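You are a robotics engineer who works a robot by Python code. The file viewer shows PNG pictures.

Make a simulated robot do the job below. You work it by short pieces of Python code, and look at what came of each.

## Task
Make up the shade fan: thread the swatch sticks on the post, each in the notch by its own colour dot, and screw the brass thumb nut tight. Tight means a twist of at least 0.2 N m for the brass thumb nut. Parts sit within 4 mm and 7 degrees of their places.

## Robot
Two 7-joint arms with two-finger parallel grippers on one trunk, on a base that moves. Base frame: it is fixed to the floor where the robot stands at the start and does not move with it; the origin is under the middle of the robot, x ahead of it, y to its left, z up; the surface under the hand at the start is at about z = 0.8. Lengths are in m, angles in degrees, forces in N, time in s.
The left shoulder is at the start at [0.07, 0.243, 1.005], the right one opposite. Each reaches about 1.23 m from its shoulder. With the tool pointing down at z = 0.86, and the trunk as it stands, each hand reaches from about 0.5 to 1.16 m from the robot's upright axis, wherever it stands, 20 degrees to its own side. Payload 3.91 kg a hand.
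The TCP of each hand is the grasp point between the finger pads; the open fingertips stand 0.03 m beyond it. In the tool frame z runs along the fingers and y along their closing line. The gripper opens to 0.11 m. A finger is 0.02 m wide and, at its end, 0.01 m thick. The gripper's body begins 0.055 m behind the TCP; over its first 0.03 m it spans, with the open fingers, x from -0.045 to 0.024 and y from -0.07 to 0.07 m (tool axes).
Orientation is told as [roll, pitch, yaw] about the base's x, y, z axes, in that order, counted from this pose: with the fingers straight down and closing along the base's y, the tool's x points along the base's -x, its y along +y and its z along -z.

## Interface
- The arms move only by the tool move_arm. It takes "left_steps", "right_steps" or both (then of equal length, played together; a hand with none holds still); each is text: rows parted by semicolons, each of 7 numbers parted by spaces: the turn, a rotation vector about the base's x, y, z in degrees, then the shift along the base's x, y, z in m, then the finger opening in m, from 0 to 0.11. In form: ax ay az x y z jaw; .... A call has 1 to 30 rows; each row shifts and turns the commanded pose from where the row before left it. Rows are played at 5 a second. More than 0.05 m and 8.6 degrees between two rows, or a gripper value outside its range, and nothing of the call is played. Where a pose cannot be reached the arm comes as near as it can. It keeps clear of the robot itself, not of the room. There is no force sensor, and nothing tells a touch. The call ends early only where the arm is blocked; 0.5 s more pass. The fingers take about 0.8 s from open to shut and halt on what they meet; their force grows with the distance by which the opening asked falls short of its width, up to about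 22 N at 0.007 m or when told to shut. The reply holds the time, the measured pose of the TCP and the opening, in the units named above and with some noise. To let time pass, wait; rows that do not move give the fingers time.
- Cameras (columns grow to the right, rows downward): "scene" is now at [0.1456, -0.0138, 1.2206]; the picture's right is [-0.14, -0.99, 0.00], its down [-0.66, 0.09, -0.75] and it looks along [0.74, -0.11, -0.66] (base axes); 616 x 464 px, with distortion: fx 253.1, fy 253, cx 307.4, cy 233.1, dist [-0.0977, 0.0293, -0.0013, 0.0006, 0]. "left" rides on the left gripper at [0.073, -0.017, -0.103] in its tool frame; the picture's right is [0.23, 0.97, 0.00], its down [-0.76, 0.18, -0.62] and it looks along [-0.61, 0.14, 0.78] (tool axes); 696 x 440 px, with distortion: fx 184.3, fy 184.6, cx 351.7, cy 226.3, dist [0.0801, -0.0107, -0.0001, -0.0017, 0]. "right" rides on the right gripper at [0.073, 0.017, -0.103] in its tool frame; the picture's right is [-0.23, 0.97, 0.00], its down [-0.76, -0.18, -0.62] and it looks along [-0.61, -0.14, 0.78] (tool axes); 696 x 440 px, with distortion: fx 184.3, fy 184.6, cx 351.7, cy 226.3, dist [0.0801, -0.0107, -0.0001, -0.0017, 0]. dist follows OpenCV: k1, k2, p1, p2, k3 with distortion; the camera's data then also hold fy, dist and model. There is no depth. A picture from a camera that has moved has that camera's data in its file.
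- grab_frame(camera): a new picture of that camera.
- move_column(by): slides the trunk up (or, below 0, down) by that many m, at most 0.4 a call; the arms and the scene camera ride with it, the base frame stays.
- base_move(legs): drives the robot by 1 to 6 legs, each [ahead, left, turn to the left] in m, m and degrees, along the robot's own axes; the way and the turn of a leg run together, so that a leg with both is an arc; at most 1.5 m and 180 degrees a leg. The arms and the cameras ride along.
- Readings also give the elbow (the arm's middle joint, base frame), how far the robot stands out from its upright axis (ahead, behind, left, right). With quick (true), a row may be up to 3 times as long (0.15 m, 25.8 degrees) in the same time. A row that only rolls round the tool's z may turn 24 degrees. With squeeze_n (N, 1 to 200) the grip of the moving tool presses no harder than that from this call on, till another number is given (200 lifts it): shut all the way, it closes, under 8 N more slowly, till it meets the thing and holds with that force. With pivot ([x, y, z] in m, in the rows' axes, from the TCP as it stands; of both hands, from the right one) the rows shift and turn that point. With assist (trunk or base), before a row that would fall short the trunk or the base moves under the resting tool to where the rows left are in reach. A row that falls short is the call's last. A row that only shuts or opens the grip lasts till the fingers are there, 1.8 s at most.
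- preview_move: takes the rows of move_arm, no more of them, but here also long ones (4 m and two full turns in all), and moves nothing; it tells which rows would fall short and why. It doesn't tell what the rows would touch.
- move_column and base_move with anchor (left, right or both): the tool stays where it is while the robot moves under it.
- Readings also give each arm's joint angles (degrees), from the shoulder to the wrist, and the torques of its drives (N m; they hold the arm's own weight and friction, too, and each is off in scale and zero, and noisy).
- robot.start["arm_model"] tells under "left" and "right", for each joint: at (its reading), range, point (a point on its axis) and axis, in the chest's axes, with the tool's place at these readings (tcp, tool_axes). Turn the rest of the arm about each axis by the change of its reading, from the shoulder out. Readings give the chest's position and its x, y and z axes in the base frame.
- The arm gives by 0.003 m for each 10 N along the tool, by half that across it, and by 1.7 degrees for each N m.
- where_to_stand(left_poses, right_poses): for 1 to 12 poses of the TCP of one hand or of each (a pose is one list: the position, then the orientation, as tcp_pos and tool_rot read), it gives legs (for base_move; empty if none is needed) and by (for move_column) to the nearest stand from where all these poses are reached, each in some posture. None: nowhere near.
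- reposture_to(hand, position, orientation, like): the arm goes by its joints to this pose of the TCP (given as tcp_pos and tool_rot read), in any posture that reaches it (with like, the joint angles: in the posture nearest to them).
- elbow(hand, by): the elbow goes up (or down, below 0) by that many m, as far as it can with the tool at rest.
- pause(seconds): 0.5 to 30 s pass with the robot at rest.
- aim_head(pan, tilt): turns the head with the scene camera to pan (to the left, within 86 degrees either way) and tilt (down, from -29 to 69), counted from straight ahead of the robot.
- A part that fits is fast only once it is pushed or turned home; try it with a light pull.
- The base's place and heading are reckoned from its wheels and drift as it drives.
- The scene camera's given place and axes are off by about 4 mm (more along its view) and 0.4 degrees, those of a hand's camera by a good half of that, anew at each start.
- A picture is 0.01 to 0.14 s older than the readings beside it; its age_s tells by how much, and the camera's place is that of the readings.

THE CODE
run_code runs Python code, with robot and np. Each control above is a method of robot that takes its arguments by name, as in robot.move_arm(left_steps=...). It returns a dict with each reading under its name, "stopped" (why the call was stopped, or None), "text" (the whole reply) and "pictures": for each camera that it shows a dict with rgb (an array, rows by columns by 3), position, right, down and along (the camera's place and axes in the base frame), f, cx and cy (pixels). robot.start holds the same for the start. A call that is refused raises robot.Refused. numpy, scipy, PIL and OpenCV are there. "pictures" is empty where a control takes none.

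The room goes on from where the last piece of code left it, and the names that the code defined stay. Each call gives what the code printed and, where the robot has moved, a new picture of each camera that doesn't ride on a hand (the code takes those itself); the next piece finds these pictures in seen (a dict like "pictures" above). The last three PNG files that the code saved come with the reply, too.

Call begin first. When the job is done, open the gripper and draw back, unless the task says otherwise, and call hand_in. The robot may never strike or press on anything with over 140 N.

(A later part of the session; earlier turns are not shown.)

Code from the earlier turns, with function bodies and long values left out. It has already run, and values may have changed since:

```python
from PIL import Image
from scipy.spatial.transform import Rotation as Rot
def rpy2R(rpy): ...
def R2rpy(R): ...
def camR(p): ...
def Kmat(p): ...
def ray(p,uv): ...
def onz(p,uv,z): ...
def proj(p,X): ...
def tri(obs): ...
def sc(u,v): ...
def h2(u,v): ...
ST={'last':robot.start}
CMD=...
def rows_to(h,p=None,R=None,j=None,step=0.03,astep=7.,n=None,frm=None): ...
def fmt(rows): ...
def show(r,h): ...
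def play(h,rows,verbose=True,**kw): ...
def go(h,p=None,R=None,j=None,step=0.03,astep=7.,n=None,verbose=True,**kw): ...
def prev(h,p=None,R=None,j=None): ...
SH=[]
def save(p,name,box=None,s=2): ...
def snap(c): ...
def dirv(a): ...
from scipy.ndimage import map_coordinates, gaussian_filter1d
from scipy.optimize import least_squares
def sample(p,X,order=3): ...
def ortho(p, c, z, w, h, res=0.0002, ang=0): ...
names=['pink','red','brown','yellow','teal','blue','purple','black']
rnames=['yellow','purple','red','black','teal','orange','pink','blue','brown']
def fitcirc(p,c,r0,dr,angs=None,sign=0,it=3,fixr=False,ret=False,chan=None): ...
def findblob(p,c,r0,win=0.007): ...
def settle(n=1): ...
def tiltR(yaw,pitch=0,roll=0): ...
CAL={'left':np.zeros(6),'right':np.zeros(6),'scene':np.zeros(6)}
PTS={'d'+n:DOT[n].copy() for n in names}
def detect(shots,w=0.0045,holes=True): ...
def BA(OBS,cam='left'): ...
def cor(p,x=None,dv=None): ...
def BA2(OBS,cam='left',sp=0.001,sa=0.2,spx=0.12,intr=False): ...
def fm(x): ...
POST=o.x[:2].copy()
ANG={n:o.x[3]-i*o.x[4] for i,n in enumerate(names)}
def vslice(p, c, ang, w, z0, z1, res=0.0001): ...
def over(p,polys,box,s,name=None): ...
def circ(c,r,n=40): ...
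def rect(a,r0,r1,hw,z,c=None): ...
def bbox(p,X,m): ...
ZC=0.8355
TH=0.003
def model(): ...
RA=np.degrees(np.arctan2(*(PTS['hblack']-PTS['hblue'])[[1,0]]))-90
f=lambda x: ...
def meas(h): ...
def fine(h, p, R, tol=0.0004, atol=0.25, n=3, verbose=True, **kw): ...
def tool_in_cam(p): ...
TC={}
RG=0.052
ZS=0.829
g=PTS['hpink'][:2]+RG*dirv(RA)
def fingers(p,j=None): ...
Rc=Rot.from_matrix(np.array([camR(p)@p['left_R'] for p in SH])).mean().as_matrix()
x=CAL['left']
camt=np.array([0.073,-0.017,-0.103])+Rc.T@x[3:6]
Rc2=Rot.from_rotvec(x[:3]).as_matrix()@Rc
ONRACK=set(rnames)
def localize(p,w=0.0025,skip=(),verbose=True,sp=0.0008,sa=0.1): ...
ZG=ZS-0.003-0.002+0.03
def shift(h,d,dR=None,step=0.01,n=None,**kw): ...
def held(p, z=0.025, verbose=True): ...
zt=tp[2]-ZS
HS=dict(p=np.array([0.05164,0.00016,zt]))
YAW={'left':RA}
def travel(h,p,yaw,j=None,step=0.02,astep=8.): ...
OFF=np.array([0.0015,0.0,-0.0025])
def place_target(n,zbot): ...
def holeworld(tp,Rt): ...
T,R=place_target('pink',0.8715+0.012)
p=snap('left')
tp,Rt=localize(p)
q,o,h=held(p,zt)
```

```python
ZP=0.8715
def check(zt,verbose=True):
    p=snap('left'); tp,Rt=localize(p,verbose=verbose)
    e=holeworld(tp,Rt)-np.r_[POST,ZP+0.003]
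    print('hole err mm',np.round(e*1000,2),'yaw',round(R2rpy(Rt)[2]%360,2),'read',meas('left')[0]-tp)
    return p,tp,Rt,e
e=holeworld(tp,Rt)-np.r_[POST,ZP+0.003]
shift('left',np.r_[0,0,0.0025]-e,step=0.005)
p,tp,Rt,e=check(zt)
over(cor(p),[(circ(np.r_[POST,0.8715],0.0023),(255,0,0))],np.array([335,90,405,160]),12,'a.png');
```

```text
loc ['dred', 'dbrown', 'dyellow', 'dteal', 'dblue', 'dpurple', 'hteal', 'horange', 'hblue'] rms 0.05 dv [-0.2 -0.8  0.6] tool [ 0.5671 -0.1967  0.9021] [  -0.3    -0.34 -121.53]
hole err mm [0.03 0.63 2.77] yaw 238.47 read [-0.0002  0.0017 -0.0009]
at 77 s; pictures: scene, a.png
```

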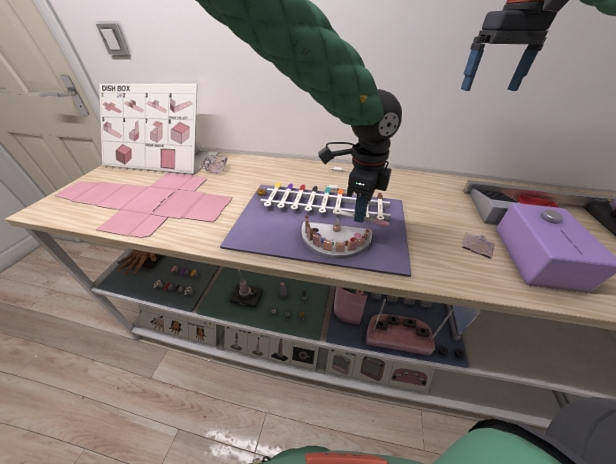

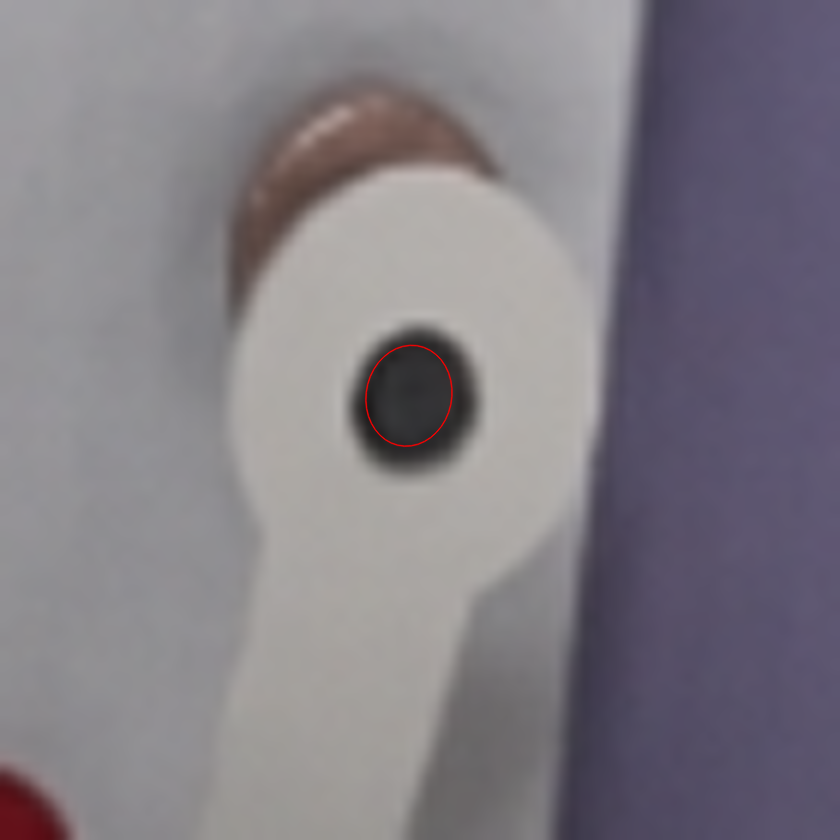

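```python
shift('left',np.r_[0,0,0.0015]-e,step=0.005)
p,tp,Rt,e=check(zt,False)
ims=[over(cor(p),[(circ(np.r_[POST,0.8715],0.0023),(255,0,0))],np.array([345,100,395,150]),9)]
if np.linalg.norm(e[:2])>0.0003:
    shift('left',np.r_[0,0,0.001]-e,step=0.005); p,tp,Rt,e=check(zt,False)
if np.linalg.norm(e[:2])<0.0004:
    for z in [-0.002,-0.005]:
        shift('left',np.r_[0,0,z]-e*[0.5,0.5,1],step=0.002); p,tp,Rt,e=check(zt,False); q,o,h=held(p,zt)
        ims.append(over(cor(p),[(circ(np.r_[POST,0.8715],0.0023),(255,0,0))],np.array([345,100,395,150]),9))
Image.fromarray(np.hstack(ims)).save('a.png')
```

```text
hole err mm [ 0.01 -0.21  1.27] yaw 238.49 read [-0.0008  0.0013 -0.0014]
hole err mm [ 0.13 -0.72 -1.83] yaw 238.5 read [-0.0004  0.0006 -0.0004]
held head [-51.96   0.24 -24.51] r 9.60 q 0.80 | hole [-51.75   0.19 -24.51] r 3.23 q 1.00
hole err mm [ 0.4   0.4  -5.52] yaw 238.48 read [-0.0005  0.0015 -0.0006]
held head [-51.84   0.43 -24.51] r 9.81 q 0.65 | hole [-51.68   0.22 -24.51] r 3.37 q 1.00
at 80 s; pictures: scene, a.png
```

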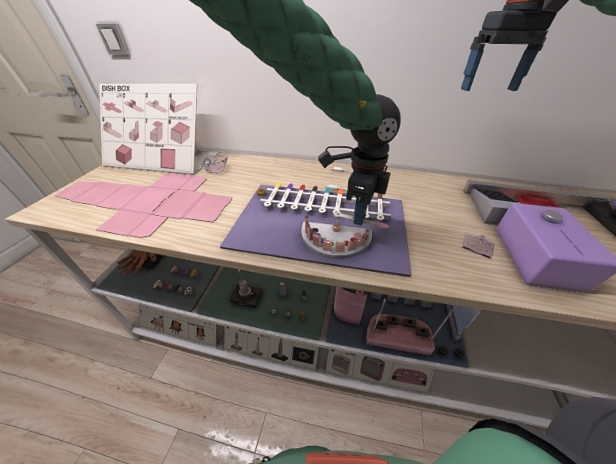

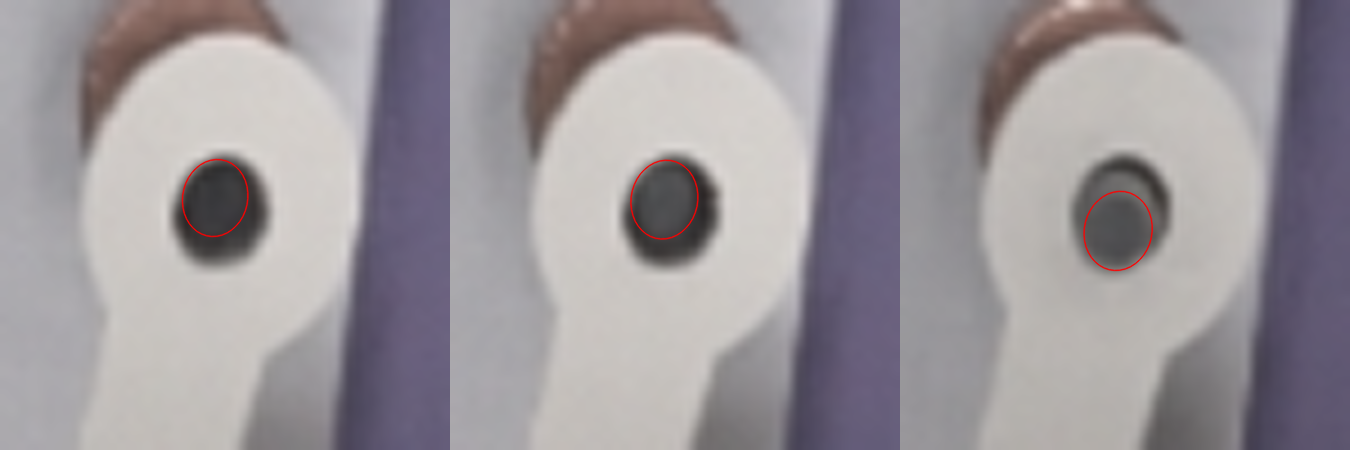

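```python
ims=[]
for z in [-0.015,-0.026,-0.0345]:
    shift('left',np.r_[0,0,z]-e*[0.5,0.5,1],step=0.003); p,tp,Rt,e=check(zt,False); q,o,h=held(p,zt)
    ims.append(over(cor(p),[(circ(np.r_[POST,0.8715],0.0023),(255,0,0))],np.array([345,100,395,150]),9))
Image.fromarray(np.hstack(ims)).save('a.png')
over(cor(p),model()[:4],np.array([250,30,460,260]),5,'b.png');
```

```text
hole err mm [ -0.09  -0.33 -14.85] yaw 238.46 read [ 0.001   0.0016 -0.0007]
held head [-51.9    0.12 -24.51] r 9.55 q 0.88 | hole [-51.43   0.47 -24.51] r 3.69 q 0.82
hole err mm [ -0.26  -0.04 -26.31] yaw 238.46 read [0.0003 0.0026 0.0004]
held head [-51.85   0.13 -24.51] r 9.50 q 0.78 | hole [-51.57   0.35 -24.51] r 3.52 q 0.72
hole err mm [ -0.39   0.14 -34.6 ] yaw 238.42 read [ 0.0001  0.001  -0.0008]
held head [-51.83   0.15 -24.51] r 9.53 q 0.98 | hole [-51.48   0.38 -24.51] r 3.56 q 0.73
at 85 s; pictures: scene, a.png, b.png
```

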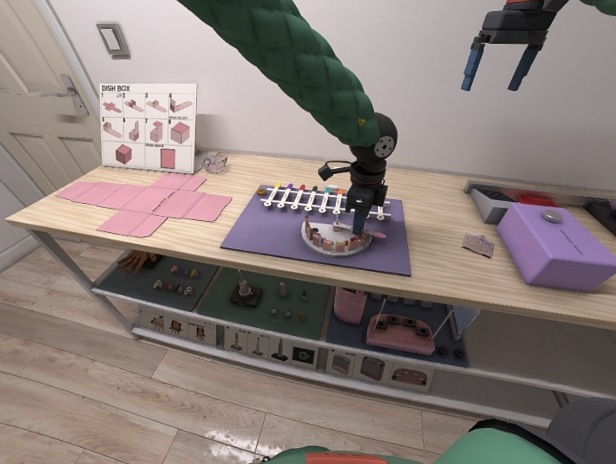

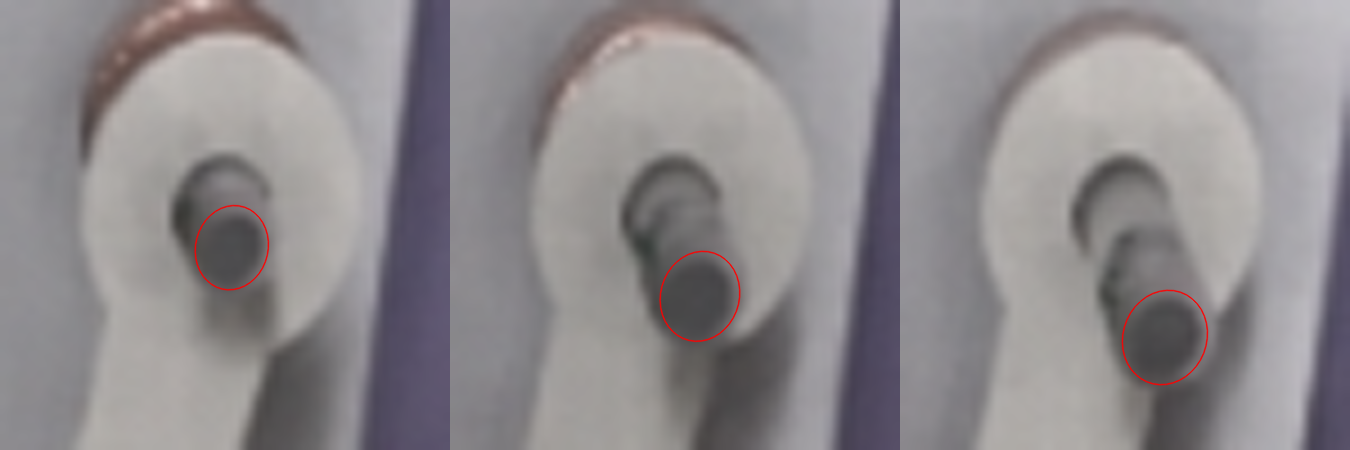

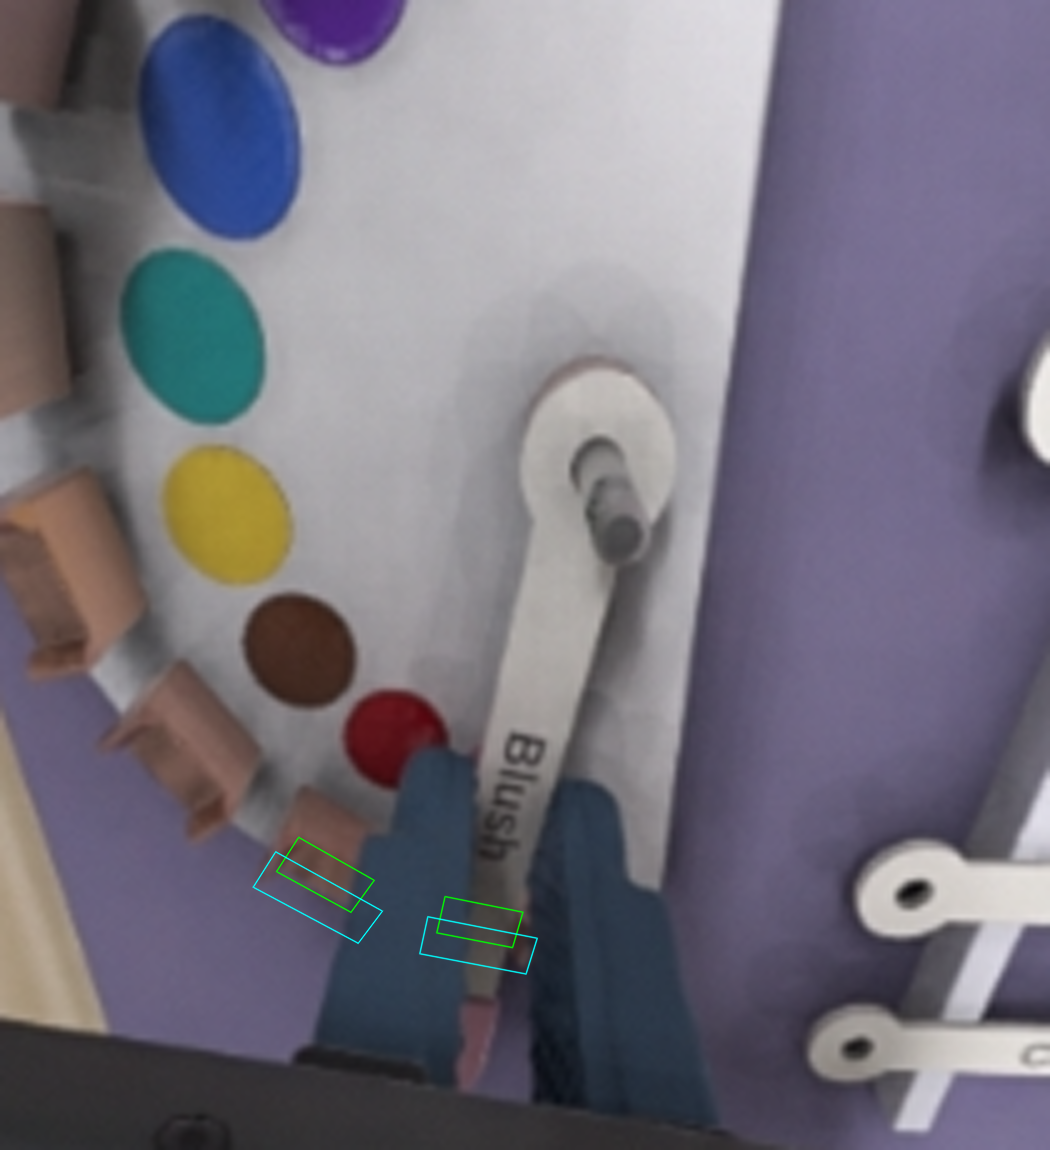

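```python
r=go('left',j=0.020); settle()
shift('left',[0,0,0.02],step=0.005)
go('left',CMD['left']['p']+[0,0,0.03],j=0.026,step=0.015,verbose=False); settle()
p=snap('left'); tp,Rt=localize(p)
def stickpoly(a,z,c=None):
    c=POST if c is None else c
    return [(rect(a,0.008,0.085,0.0062,z,c),(0,255,0)),(circ(np.r_[c,z],0.0096),(0,255,0))]
over(cor(p),stickpoly(ANG['pink'],ZC+0.003),np.array([280,70,440,250]),6,'a.png');
```

```text
t 85.8 left [ 0.5669 -0.1968  0.8637] [-0.4, -0.2, -121.5] open 0.0202 q [135.3, -2.9, -127.0, 110.3, -46.7, 47.7, 138.3] stopped None
loc ['dred', 'dbrown', 'dyellow', 'dteal', 'dblue', 'dpurple', 'hteal', 'horange', 'hblue'] rms 0.05 dv [-0.3  0.6  0.2] tool [ 0.566  -0.1971  0.9147] [  -0.5    -0.29 -121.56]
at 90 s; pictures: scene, a.png
```

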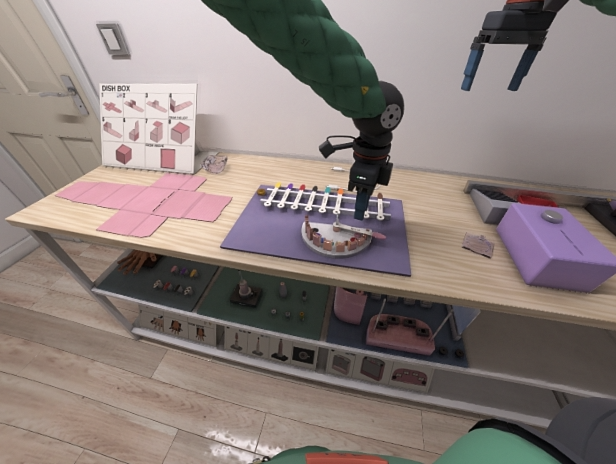

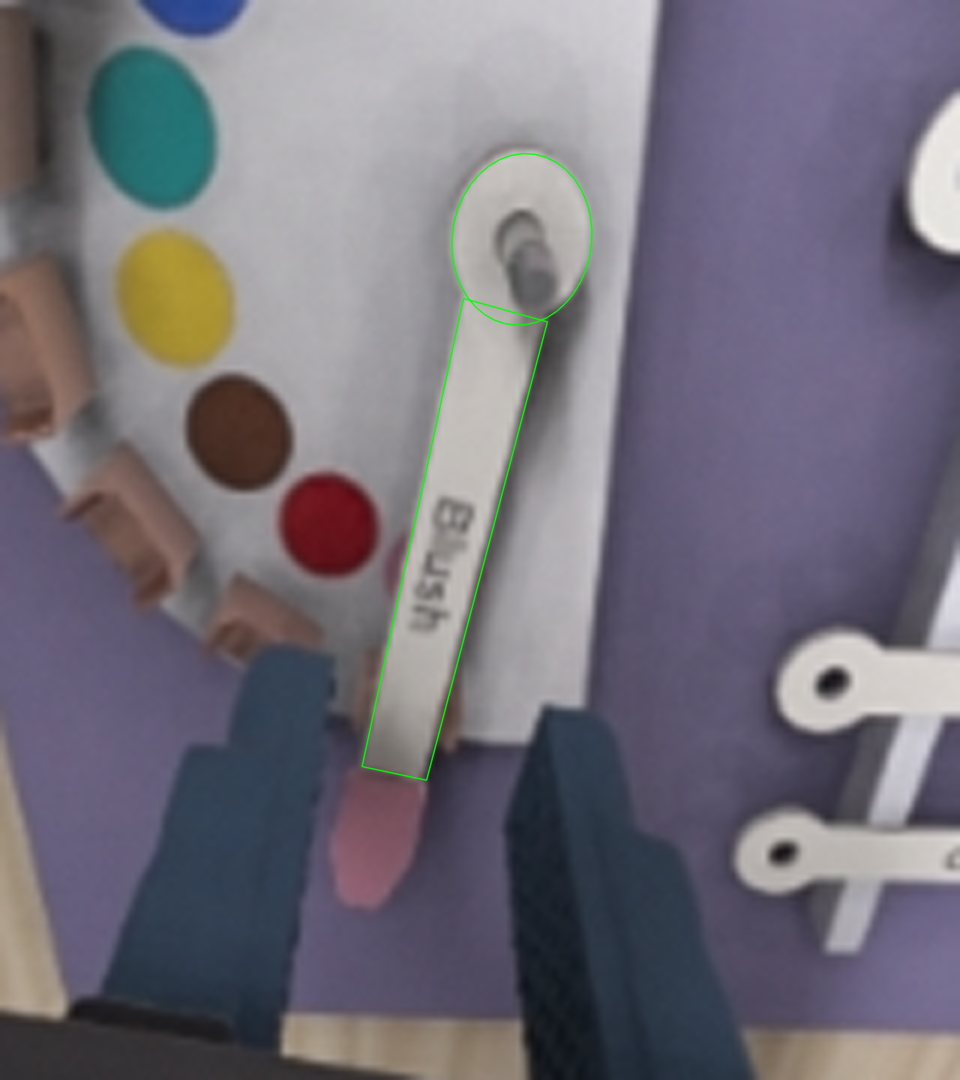

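```python
AX=(ANG['yellow']+ANG['teal'])/2
def edgemeas(q,X,N,w=0.0025):
    rs=np.arange(-w-0.0006,w+0.0006,0.00005)
    P=X[:,None,:]+N[:,None,:]*rs[None,:,None]
    uv=proj(q,P.reshape(-1,3)); im=q['rgb'].astype(float).mean(2)
    s=map_coordinates(im,[uv[:,1],uv[:,0]],order=1).reshape(P.shape[:2])
    uv=uv.reshape(len(X),-1,2); inside=(uv.min((1,2))>4)&(uv[...,0].max(1)<690)&(uv[...,1].max(1)<235)
    g=-gaussian_filter1d(s,7,axis=1,order=1); g[:,:12]=0; g[:,-12:]=0
    i=g.argmax(1); st=g.max(1)*20
    ok=inside&(st>12)&(i>13)&(i<len(rs)-14)
    return rs[i],st,ok
u=dirv(AX); v=dirv(AX+90)
EX=[];EN=[]
for t in np.arange(-0.074,0.0741,0.004):
    if abs(t)<0.02: continue
    EX.append(np.r_[POST-0.0145*u+t*v,0.8215]); EN.append(np.r_[-u,0])
for s in [-1,1]:
    for t in np.arange(-0.007,0.0061,0.002):
        EX.append(np.r_[POST+t*u+s*0.084*v,0.8215]); EN.append(np.r_[s*v,0])
EX=np.array(EX);EN=np.array(EN)
ids=[1,2,7,8,9,10,11,12,13]+[p['id'] for p in SH[24:] if 'dv' in p][::3]
tab=[]
for i in ids:
    d,st,ok=edgemeas(cor(SH[i]),EX,EN); tab.append(np.where(ok,d*1000,np.nan))
    print(i,' '.join('%4.1f'%x for x in tab[-1][::2]))
```

```text
1  nan  nan  2.4  nan  nan  nan  nan  nan  nan  nan  nan  nan  nan  nan  nan  nan  nan  nan  1.4  1.6  1.3
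2  nan  nan  nan  nan  nan  nan  nan  nan  nan  nan  nan  nan  nan  nan  1.5  1.6  1.6  nan  1.3  1.4  1.2
7  nan  nan  nan  nan  nan  nan  nan  nan  nan  nan  nan  nan  nan  nan  1.7  1.4  1.3  nan  nan  nan  nan
8  nan  nan  nan  nan  nan  nan  nan  nan  nan  nan  nan  nan  nan  nan  1.6  1.8  1.5  1.6  nan  nan  nan
9  nan  nan  nan  nan  nan  nan  nan  nan  nan  nan  nan  nan  nan  nan  1.6  1.7  1.3  1.1  1.7  1.5  1.4
10  nan  nan  nan  nan  nan  nan  nan  nan  nan  nan  nan  nan  nan  nan  1.4  1.2  1.2  0.9  1.3  1.7  1.1
11  nan  nan  nan  nan  nan  nan  nan  nan  nan  nan  nan  nan  nan  nan  1.5  1.9  1.6  1.2  1.3  1.3  1.0
12  nan  nan  nan  nan  nan  nan  nan  nan  nan  nan  nan  nan  nan  nan  nan  nan  nan  nan  1.3  1.5  1.4
13  nan  nan  nan  nan  nan  nan  nan  nan  nan  nan  nan  nan  nan  nan  1.6  1.7  1.6  1.4  1.6  1.4  1.2
24  nan  nan  nan  nan  nan  nan  nan  nan  nan  nan  nan  nan  nan  nan  nan  nan  nan  nan  nan  nan  nan
27  nan  nan  nan  nan  nan  nan  nan  nan  nan  nan  nan  nan  nan  nan  nan  nan  nan  nan  nan  nan  nan
30  nan  nan  nan  nan  nan  nan  nan  nan  nan  nan  nan  nan  nan  nan  nan  nan  nan  nan  nan  nan  nan
at 90 s; pictures: none, as the robot has not moved
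```

```python
def outline(b,Rb):
    EX=[];EN=[]
    for t in np.arange(-0.074,0.0741,0.004):
        if abs(t)<0.02: continue
        EX.append(np.r_[POST-b*u+t*v,0.8215]); EN.append(np.r_[-u,0])
    for s in [-1,1]:
        for t in np.arange(-0.009,0.0061,0.002):
            EX.append(np.r_[POST+t*u+s*Rb*v,0.8215]); EN.append(np.r_[s*v,0])
    return np.array(EX),np.array(EN)
EX,EN=outline(0.018,0.0855)
tab=[]
for i in ids:
    d,st,ok=edgemeas(cor(SH[i]),EX,EN); tab.append(np.where(ok,d*1000,np.nan))
    print(i,' '.join('%4.1f'%x for x in tab[-1][::2]))
tab=np.array(tab); print(np.nanmedian(tab,0)); print(np.nanstd(tab,0))
```

```text
1 -0.5 -0.2 -0.2 -0.5 -0.5 -0.2 -0.4 -0.5 -0.0 -0.4 -0.8 -0.3 -0.6 -0.1 -0.0 -1.9  nan  nan  0.1 -0.1  0.1 -0.2
2 -0.4 -0.2 -0.4 -0.2 -0.3 -0.5 -0.4 -0.2 -0.2 -0.3 -0.3 -0.2 -0.1 -0.3 -0.1  0.1  0.1 -0.0 -0.1 -0.2 -0.1 -0.3
7  0.2 -0.3 -0.4  0.2  0.1 -0.2 -0.0 -0.2 -0.3 -0.2 -0.2 -0.1 -0.3 -0.1 -0.1  0.0  0.1 -0.4  nan  nan  nan  nan
8  0.2  0.3  0.2  0.1  0.1  0.3  0.4  0.3  0.1  0.0  0.2  0.1  0.0  nan -0.2  0.2  0.3 -0.0  nan  nan  nan  nan
9 -0.0  0.4  0.2  0.2  0.2  0.4  0.2  0.5  0.5  0.5  0.4  0.5  0.5  0.4 -0.0  0.1  0.1 -0.3  0.1  0.2 -0.0 -0.1
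10  0.0  0.2  0.0  0.1  0.1  0.1  0.1  0.2  0.1  0.1  0.2  0.2  0.2  0.3  0.1 -0.2 -0.3 -0.3  0.1 -0.2  0.2 -0.4
11 -0.2  0.1 -0.3 -0.1 -0.0 -0.0 -0.1 -0.2 -0.0 -0.0 -0.3 -0.0 -0.1 -0.3  0.1  0.0  0.3  0.0  0.1 -0.2 -0.2 -0.5
12  nan -0.1 -0.1 -0.1 -0.2 -0.2 -0.2 -0.1 -0.3  0.1 -0.2  0.1  0.0  0.0  nan  nan  nan  nan -0.0 -0.2  0.0 -0.1
13 -0.2 -0.2 -0.1 -0.0  0.0  0.1  0.2  0.3 -0.4 -0.5 -0.5 -0.5 -0.5 -0.5  0.1  0.2  0.2  0.0  0.4  0.1 -0.1 -0.3
24  nan  nan  nan -0.3 -0.1 -0.3 -0.3 -0.0 -0.2 -0.4 -0.5  0.0 -0.2 -0.6  nan  nan  nan  nan  nan  nan  nan  nan
27  nan  nan  nan -0.2 -0.2 -0.3 -0.2 -0.5 -0.5 -0.5 -0.1 -0.1 -0.2 -0.4  nan  nan  nan  nan  nan  nan  nan  nan
30  nan  nan  nan  nan -0.3 -0.3 -0.4 -0.2 -0.6 -0.5 -0.4 -0.3 -0.4 -0.5  nan  nan  nan  nan  nan  nan  nan  nan
[-0.125 -0.05  -0.15  -0.05  -0.15  -0.075 -0.1   -0.15  -0.1   -0.2   -0.2   -0.25  -0.15  -0.175 -0.15  -0.2   -0.25  -0.2   -0.275 -0.2   -0.275 -0.275
 -0.075 -0.25  -0.175 -0.35  -0.35  -0.2   -0.05   0.05   0.025  0.15   0.1   -0.05  -0.05  -0.35   0.05   0.05  -0.2    0.    -0.05  -0.2   -0.35  -0.45 ]
[0.2497 0.1916 0.2506 0.3309 0.2242 0.2324 0.2035 0.234  0.1935 0.2999 0.2495 0.2695 0.2613 0.2317 0.3085 0.3381 0.2933 0.3159 0.3063 0.3065 0.3303 0.256
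 0.257  0.3263 0.2851 0.3891 0.2972 0.2481 0.1053 0.0863 0.6687 0.229  0.186  0.175  0.1641 0.2502 0.1332 0.1846 0.1626 0.1555 0.1187 0.2015 0.1254 0.1116]
at 90 s; pictures: none, as the robot has not moved
```

```python
EX,EN=outline(0.01785,0.0855); keep=np.ones(len(EX),bool); keep[[28,35,36,43]]=False; EX=EX[keep]; EN=EN[keep]
USEEDGE=True
def localize(p,w=0.0025,skip=(),verbose=True,sp=0.0008,sa=0.1):
    p['dv']=np.zeros(6); ob=[]; ne=0
    for it in range(2):
        q=cor(p); ob=[]
        for k,X in PTS.items():
            if k in skip: continue
            v=X-q['position']
            if k[0]=='d':
                o=fitcirc(q,X,0.0087,w if it==0 else 0.0012,it=3)
                if o is not None and o[3]>0.85 and abs(o[1]-0.0087)<0.0005 and np.linalg.norm(o[0]-X)<0.004: ob.append((k,proj(q,o[0])[0]))
            elif k[0]=='h' and k[1:] in ONRACK:
                if np.hypot(v[0],v[1])>0.75*abs(v[2]): continue
                o=fitcirc(q,X,0.0031,0.002,it=3,sign=1)
                if o is not None and o[3]>0.85 and abs(o[1]-0.0031)<0.0006 and np.linalg.norm(o[0]-X)<0.004: ob.append((k,proj(q,o[0])[0]))
        d,st,ok=edgemeas(q,EX,EN,0.0025 if it==0 else 0.0012)
        ok&=USEEDGE&(np.linalg.norm((EX-q['position'])[:,:2],axis=1)<0.7*(q['position'][2]-0.82))
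        ne=ok.sum()
        if ne<4: ok[:]=False; ne=0
        UE=proj(q,(EX+EN*d[:,None])[ok]) if ne else None
        if not ob and not ne: print('no features'); break
        X=np.array([PTS[k] for k,uv in ob]).reshape(-1,3); U=np.array([uv for k,uv in ob]).reshape(-1,2)
        def f(v):
            qq=cor(p,dv=v); out=[(proj(qq,X)-U).ravel()/0.1]
            if ne: out.append(((onz(qq,UE,0.8215)-EX[ok])*EN[ok]).sum(1)/0.0005)
            return np.concatenate(out+[v[:3]/np.radians(sa),v[3:]/sp])
        o=least_squares(f,p['dv'],loss='soft_l1',f_scale=1,x_scale=1e-3); p['dv']=o.x
    tp,Rt=tool_in_cam(p); p['feat']=([k for k,uv in ob],int(ne))
    if verbose and (ob or ne): print('loc',p['feat'],'rms %.2f'%(np.sqrt(np.mean(f(o.x)[:-6]**2))),'dv',np.round(p['dv'][3:]*1000,1),'tool',tp,np.round(R2rpy(Rt),2))
    return tp,Rt
ZT=0.92
def pick(n):
    global zt
    g=PTS['h'+n][:2]+RG*dirv(RA); R=rpy2R([0,0,RA])
    assert CMD['left']['p'][2]>0.908
    travel('left',np.r_[g+OFF[:2],ZT+OFF[2]],RA,j=0.026)
    go('left',np.r_[g+OFF[:2],0.873+OFF[2]],R,step=0.012,verbose=False); settle()
    p=snap('left'); tp,Rt=localize(p)
    assert 'h'+n in p['feat'][0]
    shift('left',np.r_[g,ZG]-tp,step=0.006)
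    for k in range(3):
        p=snap('left'); tp,Rt=localize(p); e=np.r_[g,ZG]-tp
        lat=e[:2]@dirv(RA+90); print(' err',np.round(e*1000,2))
        if abs(lat)<0.0008 and abs(e[2])<0.0007 and np.linalg.norm(e)<0.002: break
        shift('left',e*0.8)
    q,o0,h=held(p,tp[2]-ZS)
    z0=tp[2]-ZS
    go('left',j=0.0,squeeze_n=12,verbose=False); settle()
    ONRACK.discard(n)
    p=snap('left'); q,o,h=held(p,z0)
    zr=(0.1059+z0)*0.00961/o[1]-0.1059
    zt=0.5*(z0+zr); print('top z by loc %.2f by size %.2f'%(z0*1000,zr*1000),'open',ST['last']['left_opening'])
    shift('left',[0,0,0.02],step=0.005)
    p=snap('left'); q,o,h=held(p,zt)
    HS['p']=np.array([-o[0][0],o[0][1],zt]); HS['h']=h[0]
    show(ST['last'],'left')
    return over(q,[(circ(o[0],o[1]),(255,0,0)),(circ(h[0],h[1]),(0,255,0))],np.array([270,60,430,260]),4)
Image.fromarray(pick('red')).save('a.png')
```

```text
loc (['hyellow', 'hpurple', 'hred', 'hblack', 'hteal', 'horange'], 0) rms 0.78 dv [-0.8 -0.6  0.1] tool [ 0.7435 -0.0793  0.8736] [ -0.24  -0.29 -19.9 ]
loc (['hyellow', 'hpurple', 'hred', 'hblack', 'hteal'], 0) rms 0.87 dv [-0.4 -0.3 -0.4] tool [ 0.7457 -0.0785  0.8551] [ -0.23  -0.24 -19.85]
 err [-1.51  0.01 -1.13]
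loc (['hyellow', 'hpurple', 'hred', 'hblack', 'hteal'], 0) rms 0.87 dv [-0.8 -1.2  1. ] tool [ 0.7443 -0.0784  0.8543] [ -0.25  -0.25 -19.86]
 err [-0.11 -0.14 -0.32]
held head [-52.11  -0.07 -25.32] r 9.56 q 1.00 | hole [-52.17  -0.06 -25.32] r 3.15 q 1.00
held head [-52.3    0.17 -25.32] r 9.56 q 1.00 | hole [-52.36   0.17 -25.32] r 3.16 q 1.00
top z by loc 25.32 by size 25.96 open 0.0115
held head [-52.26   0.21 -25.64] r 9.59 q 1.00 | hole [-52.37   0.22 -25.64] r 3.18 q 1.00
t 105.5 left [ 0.7451 -0.0752  0.873 ] [-0.1, 0.1, -19.9] open 0.0115 q [103.3, 20.7, -99.8, 98.1, -78.7, 83.0, -124.3] stopped None
at 105 s; pictures: scene, a.png
```

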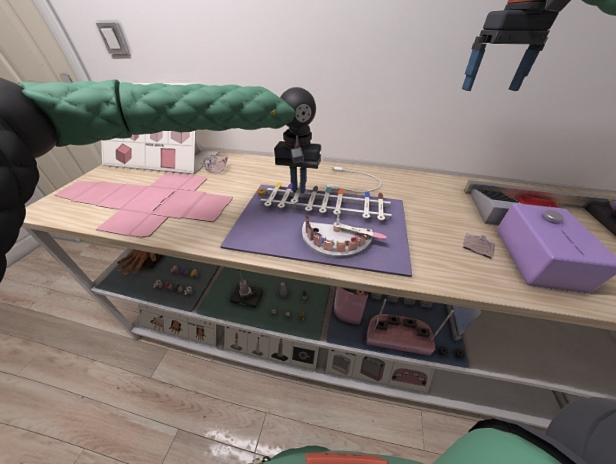

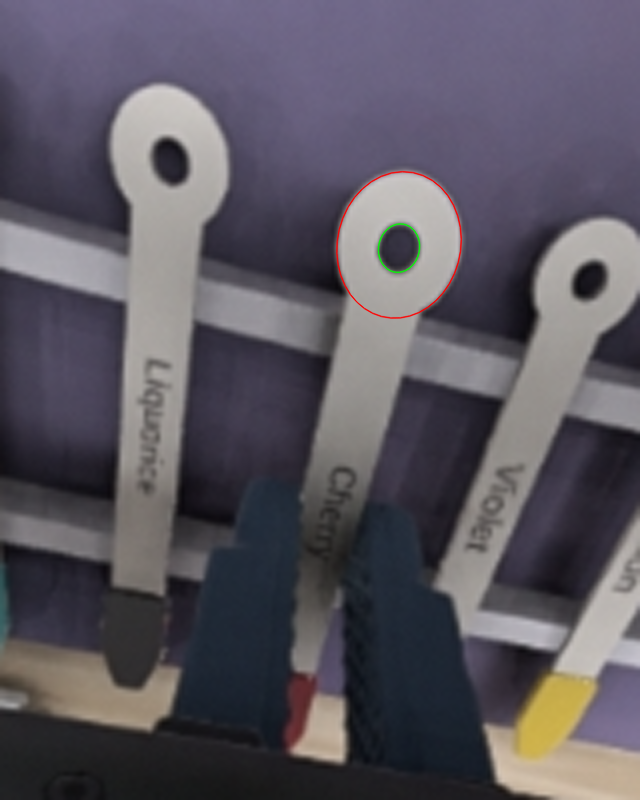

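```python
HB=np.array([PTS['h'+n] for n in ['black','teal','orange','pink','blue']]); co=np.polyfit(np.arange(3,8),HB,1)
for i,n in enumerate(rnames):
    if n in ['yellow','purple','red','brown']: PTS['h'+n]=np.r_[(co[0]*i+co[1])[:2],0.8288]
zt=0.0254; q,o,h=held(p:=SH[-1],zt); HS['p']=np.array([-o[0][0],o[0][1],zt])
def chk(label=''):
    p=snap('left'); tp,Rt=localize(p,verbose=False)
    e=holeworld(tp,Rt)-np.r_[POST,ZP+0.003]
    print(label,'err mm',np.round(e*1000,2),'rpy',np.round(R2rpy(Rt),2),len(p['feat'][0]),p['feat'][1])
    return p,tp,Rt,e
def crop(p): return over(cor(p),[(circ(np.r_[POST,0.8715],0.0023),(255,0,0))],np.array([345,100,395,150]),7)
def carry(n):
    go('left',np.r_[CMD['left']['p'][:2],ZT+OFF[2]],step=0.012,verbose=False)
    T,R=place_target(n,ZP)
    travel('left',np.r_[T[:2]+OFF[:2],CMD['left']['p'][2]],ANG[n]); show(ST['last'],'left')
    p,tp,Rt,e=chk('high'); print(p['feat'])
    assert e[2]>0.012 and np.linalg.norm(e[:2])<0.005
    shift('left',np.r_[0,0,0.003]-e,step=0.005)
    p,tp,Rt,e=chk('3mm')
    for k in range(5):
        shift('left',np.r_[0,0,0.0015]-e*[0.7,0.7,1],step=0.005); p,tp,Rt,e=chk('1.5mm')
        if np.linalg.norm(e[:2])<0.00035: break
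    return p,e
def thread(e):
    assert np.linalg.norm(e[:2])<0.0005
    shift('left',np.r_[0,0,-0.004]-e*[0.5,0.5,1],step=0.002); p,tp,Rt,e=chk('in'); q,o,h=held(p,zt)
    return p,e
p1,e=carry('red'); p2,e=thread(e)
Image.fromarray(np.hstack([crop(p1),crop(p2)])).save('a.png')
```

```text
held head [-52.3    0.18 -25.4 ] r 9.57 q 1.00 | hole [-52.4    0.19 -25.4 ] r 3.17 q 1.00
t 113.6 left [ 0.5526 -0.1838  0.921 ] [-0.4, -0.2, -143.4] open 0.0115 q [134.8, 3.2, -120.0, 111.8, -50.0, 56.0, 120.0] stopped None
high err mm [ 0.72 -1.57 21.48] rpy [  -0.55   -0.21 -143.46] 9 28
(['dbrown', 'dyellow', 'dteal', 'dblue', 'dpurple', 'dblack', 'horange', 'hblue', 'hbrown'], 28)
3mm err mm [-0.42  0.09  2.87] rpy [  -0.48   -0.13 -143.48] 7 27
1.5mm err mm [-0.03 -0.4   1.62] rpy [  -0.52   -0.2  -143.5 ] 7 27
1.5mm err mm [-0.03 -0.43  1.62] rpy [  -0.53   -0.19 -143.5 ] 7 27
1.5mm err mm [0.1  0.79 1.1 ] rpy [  -0.43   -0.12 -143.49] 8 27
1.5mm err mm [ 0.13 -0.02  1.69] rpy [  -0.45   -0.12 -143.49] 7 27
in err mm [-0.06 -0.22 -4.15] rpy [  -0.47   -0.2  -143.49] 7 27
held head [-52.4    0.17 -25.4 ] r 9.47 q 0.98 | hole [-52.31   0.27 -25.4 ] r 3.30 q 1.00
at 121 s; pictures: scene, a.png
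```

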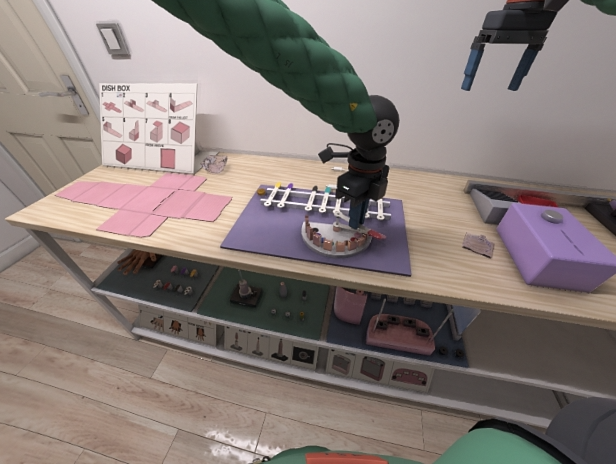

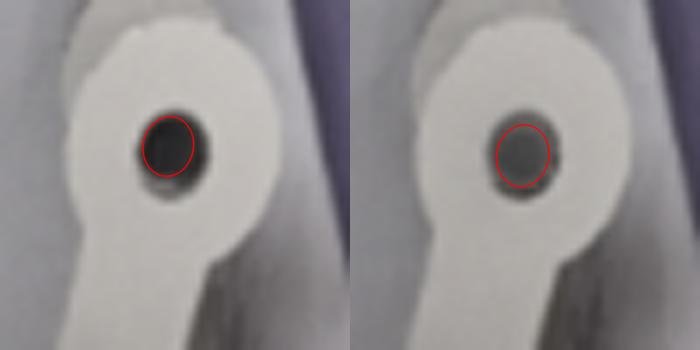

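```python
def lower(n,e):
    i=names.index(n); zend=ZC+i*TH+(0.027-zt)+0.0008-ZP
    k=max(1,int(np.ceil((e[2]-zend)/0.011)))
    for z in np.linspace(e[2],zend,k+1)[1:]:
        shift('left',np.r_[0,0,z]-e*[0.5,0.5,1],step=0.003); p,tp,Rt,e=chk('down'); q,o,h=held(p,zt)
        assert np.linalg.norm(e[:2])<0.0015
    return p,e
def release(n):
    i=names.index(n)
    r=go('left',j=0.020,verbose=False); settle()
    shift('left',[0,0,0.015],step=0.005)
    go('left',np.r_[CMD['left']['p'][:2],ZT+OFF[2]],j=0.026,step=0.012,verbose=False); settle()
    p=snap('left'); tp,Rt=localize(p)
    polys=[]
    for k in range(i+1): polys+=stickpoly(ANG[names[k]],ZC+TH*(k+1))[:(2 if k==i else 1)]
    return over(cor(p),polys,np.array([270,60,470,250]),5)
p3,e=lower('red',e)
Image.fromarray(crop(p3)).save('a.png')
Image.fromarray(release('red')).save('b.png')
```

```text
down err mm [  0.46   0.51 -12.92] rpy [  -0.5    -0.19 -143.49] 7 27
held head [-52.35   0.17 -25.4 ] r 9.50 q 0.86 | hole [-52.07   0.31 -25.4 ] r 3.49 q 0.73
down err mm [ -0.19  -0.25 -21.38] rpy [  -0.5    -0.22 -143.51] 7 26
held head [-52.28   0.09 -25.4 ] r 9.64 q 0.98 | hole [-51.85   0.45 -25.4 ] r 3.70 q 0.70
down err mm [ -0.19  -0.03 -30.64] rpy [  -0.57   -0.2  -143.48] 5 20
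held head [-52.32   0.1  -25.4 ] r 9.64 q 0.75 | hole [-52.01   0.3  -25.4 ] r 3.53 q 0.70
loc (['dbrown', 'dyellow', 'dteal', 'dblue', 'dpurple', 'dblack', 'horange', 'hblue', 'hbrown'], 28) rms 0.50 dv [ 0.3 -1.3  0.7] tool [ 0.5515 -0.1854  0.9217] [  -0.4     0.1  -143.49]
at 131 s; pictures: scene, a.png, b.png
```

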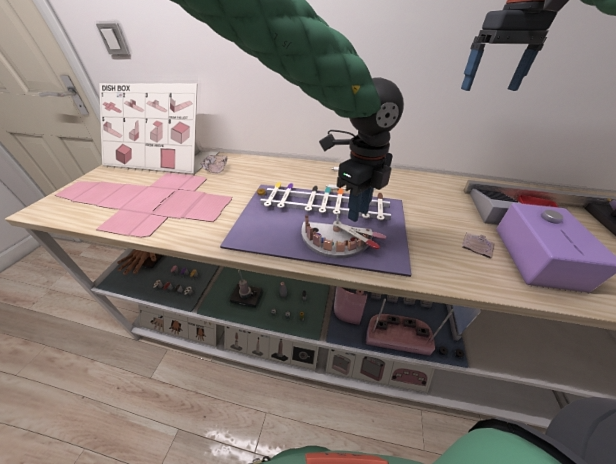

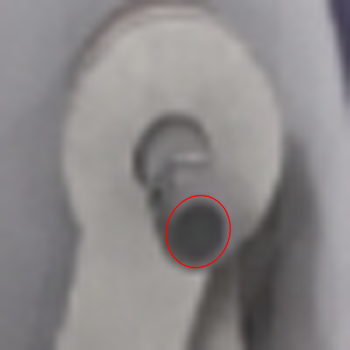

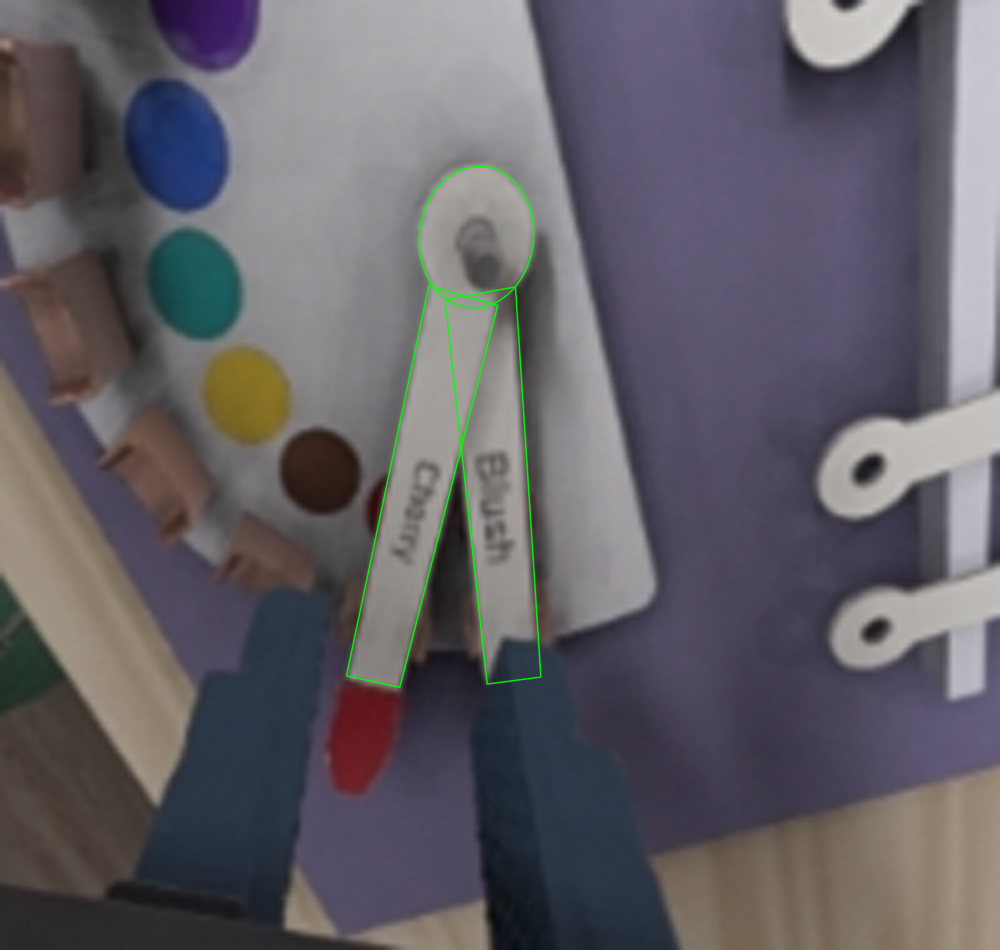

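```python
def pick2(n):
    global zt
    im=pick(n); return im
import inspect
def pick(n):
    global zt
    g=PTS['h'+n][:2]+RG*dirv(RA); R=rpy2R([0,0,RA])
    assert CMD['left']['p'][2]>0.908
    travel('left',np.r_[g+OFF[:2],ZT+OFF[2]],RA,j=0.026)
    go('left',np.r_[g+OFF[:2],0.873+OFF[2]],R,step=0.012,verbose=False); settle()
    p=snap('left'); tp,Rt=localize(p)
    assert 'h'+n in p['feat'][0]
    shift('left',np.r_[g,ZG]-tp,step=0.006)
    for k in range(4):
        p=snap('left'); tp,Rt=localize(p,verbose=False); e=np.r_[g,ZG]-tp
        lat=e[:2]@dirv(RA+90); print(' err',np.round(e*1000,2),p['feat'])
        if abs(lat)<0.0008 and abs(e[2])<0.0006 and np.linalg.norm(e)<0.002: break
        if k<3: shift('left',e*0.8)
    z0=tp[2]-ZS
    go('left',j=0.0,squeeze_n=12,verbose=False); settle()
    ONRACK.discard(n)
    p=snap('left'); q,o,h=held(p,z0)
    zr=(0.1059+z0)*0.00959/o[1]-0.1059
    zt=0.75*z0+0.25*zr; print('top z by loc %.2f by size %.2f'%(z0*1000,zr*1000),'open',ST['last']['left_opening'])
    shift('left',[0,0,0.02],step=0.005)
    p=snap('left'); q,o,h=held(p,zt)
    assert o[3]>0.9 and abs(o[1]-0.0096)<0.00015
    HS['p']=np.array([-o[0][0],o[0][1],zt]); HS['h']=h[0]
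    show(ST['last'],'left')
    return over(q,[(circ(o[0],o[1]),(255,0,0)),(circ(h[0],h[1]),(0,255,0))],np.array([270,60,430,260]),4)
Image.fromarray(pick('brown')).save('a.png')
p1,e=carry('brown'); p2,e=thread(e)
Image.fromarray(np.hstack([crop(p1),crop(p2)])).save('b.png')
```

```text
loc (['hblue', 'hbrown'], 15) rms 0.31 dv [ 0.4  0.2 -0.3] tool [ 0.666  -0.2927  0.8748] [ -0.31   0.21 -20.03]
 err [-0.13 -0.12  0.01] (['hblue', 'hbrown'], 13)
held head [-51.09   0.11 -24.99] r 9.63 q 1.00 | hole [-51.15   0.14 -24.99] r 3.20 q 1.00
top z by loc 24.99 by size 24.49 open 0.0115
held head [-51.12   0.1  -24.87] r 9.61 q 1.00 | hole [-51.16   0.16 -24.87] r 3.24 q 1.00
t 144.8 left [ 0.6659 -0.2912  0.8715] [-0.3, -0.2, -19.9] open 0.0115 q [101.5, 0.7, -96.0, 89.7, -79.0, 83.6, -112.1] stopped None
t 152.3 left [ 0.5436 -0.167   0.923 ] [0.0, -0.4, -165.6] open 0.0114 q [130.6, 7.5, -115.8, 114.3, -56.3, 60.1, 102.6] stopped None
high err mm [ 0.06 -1.73 22.39] rpy [  -0.26   -0.34 -165.59] 7 30
(['dyellow', 'dteal', 'dblue', 'dpurple', 'dblack', 'horange', 'hblue'], 30)
3mm err mm [0.13 0.37 2.73] rpy [  -0.24   -0.42 -165.63] 6 29
1.5mm err mm [ 0.12 -0.28  1.79] rpy [  -0.29   -0.36 -165.64] 6 29
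in err mm [ 0.04 -0.61 -3.62] rpy [  -0.26   -0.27 -165.62] 5 29
held head [-51.35   0.11 -24.87] r 9.62 q 0.96 | hole [-51.15   0.16 -24.87] r 3.26 q 1.00
at 157 s; pictures: scene, a.png, b.png
```

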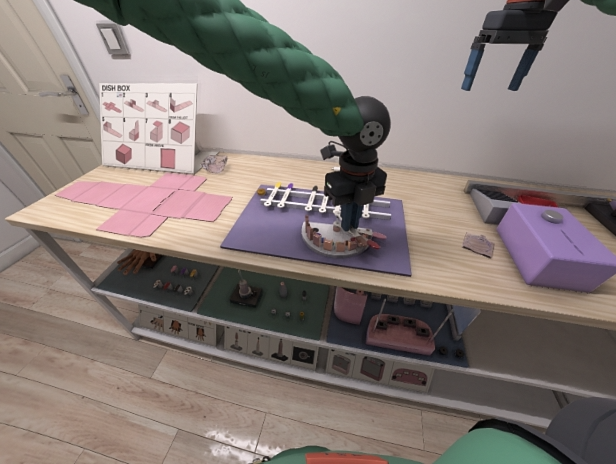

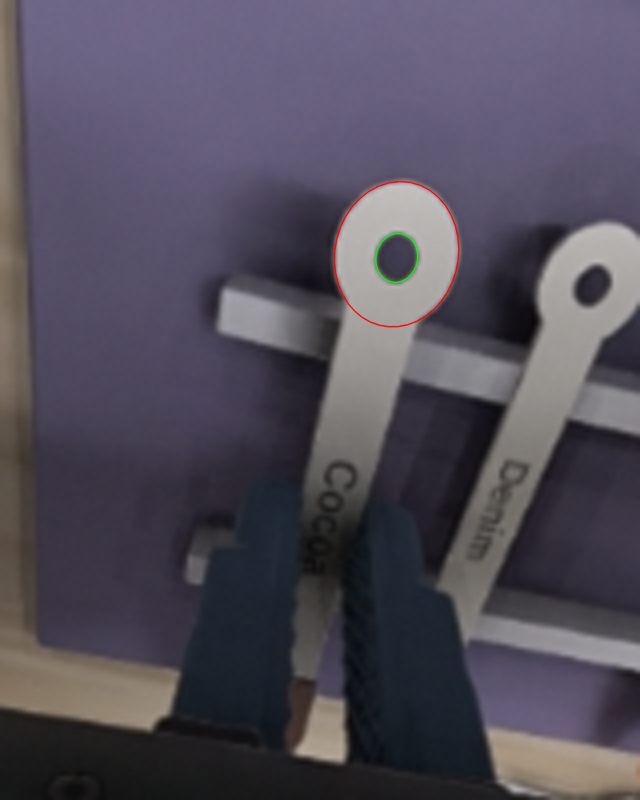

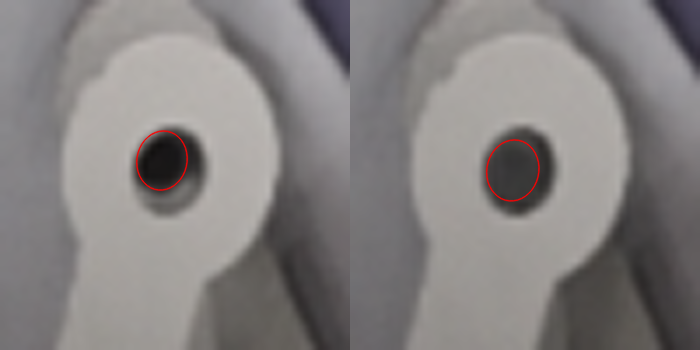

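```python
p3,e=lower('brown',e)
Image.fromarray(release('brown')).save('a.png')
Image.fromarray(pick('yellow')).save('b.png')
p1,e=carry('yellow'); p2,e=thread(e)
Image.fromarray(np.hstack([crop(p3),crop(p1),crop(p2)])).save('c.png')
```

```text
down err mm [ -0.32   0.17 -11.95] rpy [  -0.26   -0.33 -165.61] 6 28
held head [-51.35   0.12 -24.87] r 9.62 q 0.94 | hole [-51.15   0.44 -24.87] r 3.61 q 0.75
down err mm [  0.06   0.02 -18.58] rpy [  -0.24   -0.37 -165.63] 6 28
held head [-51.3    0.07 -24.87] r 9.64 q 0.86 | hole [-50.76   0.54 -24.87] r 3.78 q 0.62
down err mm [  0.04  -0.6  -27.3 ] rpy [  -0.39   -0.29 -165.47] 5 27
held head [-51.36  -0.12 -24.87] r 9.65 q 0.73 | hole [-50.58   0.25 -24.87] r 3.87 q 0.58
loc (['dteal', 'dblue', 'dpurple', 'dblack', 'horange', 'hblue'], 30) rms 0.36 dv [ 0.3  0.6 -0.6] tool [ 0.5447 -0.1658  0.922 ] [  -0.25    0.01 -165.47]
loc (['hyellow', 'hpurple', 'hblack'], 0) rms 0.18 dv [ 1.4 -1.7 -0.5] tool [ 0.7717 -0.0116  0.8757] [  0.05  -0.02 -19.72]
 err [ 0.13 -1.34 -0.43] (['hyellow', 'hpurple'], 0)
 err [ 0.15 -0.21  0.42] (['hyellow', 'hpurple'], 0)
held head [-52.     0.02 -24.58] r 9.58 q 1.00 | hole [-52.07   0.   -24.58] r 3.18 q 1.00
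top z by loc 24.58 by size 24.66 open 0.0113
held head [-52.02   0.01 -24.6 ] r 9.59 q 1.00 | hole [-52.1    0.06 -24.6 ] r 3.19 q 1.00
t 179.4 left [ 0.7695 -0.0038  0.8733] [-0.3, 0.3, -19.7] open 0.0113 q [102.7, 26.8, -100.0, 98.6, -79.5, 83.8, -129.5] stopped None
t 186.8 left [ 0.5462 -0.1473  0.9215] [-0.3, -0.2, 172.6] open 0.0113 q [127.0, 11.0, -112.8, 115.9, -60.8, 63.9, 83.2] stopped None
high err mm [ 3.79 -2.32 23.58] rpy [ -0.24  -0.18 172.61] 5 40
(['dteal', 'dblue', 'dpurple', 'dblack', 'hblue'], 40)
3mm err mm [-1.16  0.39  2.88] rpy [ -0.21  -0.23 172.6 ] 5 40
1.5mm err mm [-0.04  0.5   1.42] rpy [ -0.2   -0.22 172.59] 5 40
1.5mm err mm [-0.02  0.48  1.4 ] rpy [ -0.2   -0.22 172.59] 5 40
1.5mm err mm [-0.08 -0.25  0.99] rpy [ -0.19  -0.17 172.6 ] 5 40
in err mm [-0.23 -0.2  -3.26] rpy [ -0.2   -0.19 172.6 ] 5 40
held head [-52.15   0.04 -24.6 ] r 9.56 q 0.96 | hole [-52.05   0.11 -24.6 ] r 3.28 q 1.00
at 193 s; pictures: scene, a.png, b.png, c.png
```

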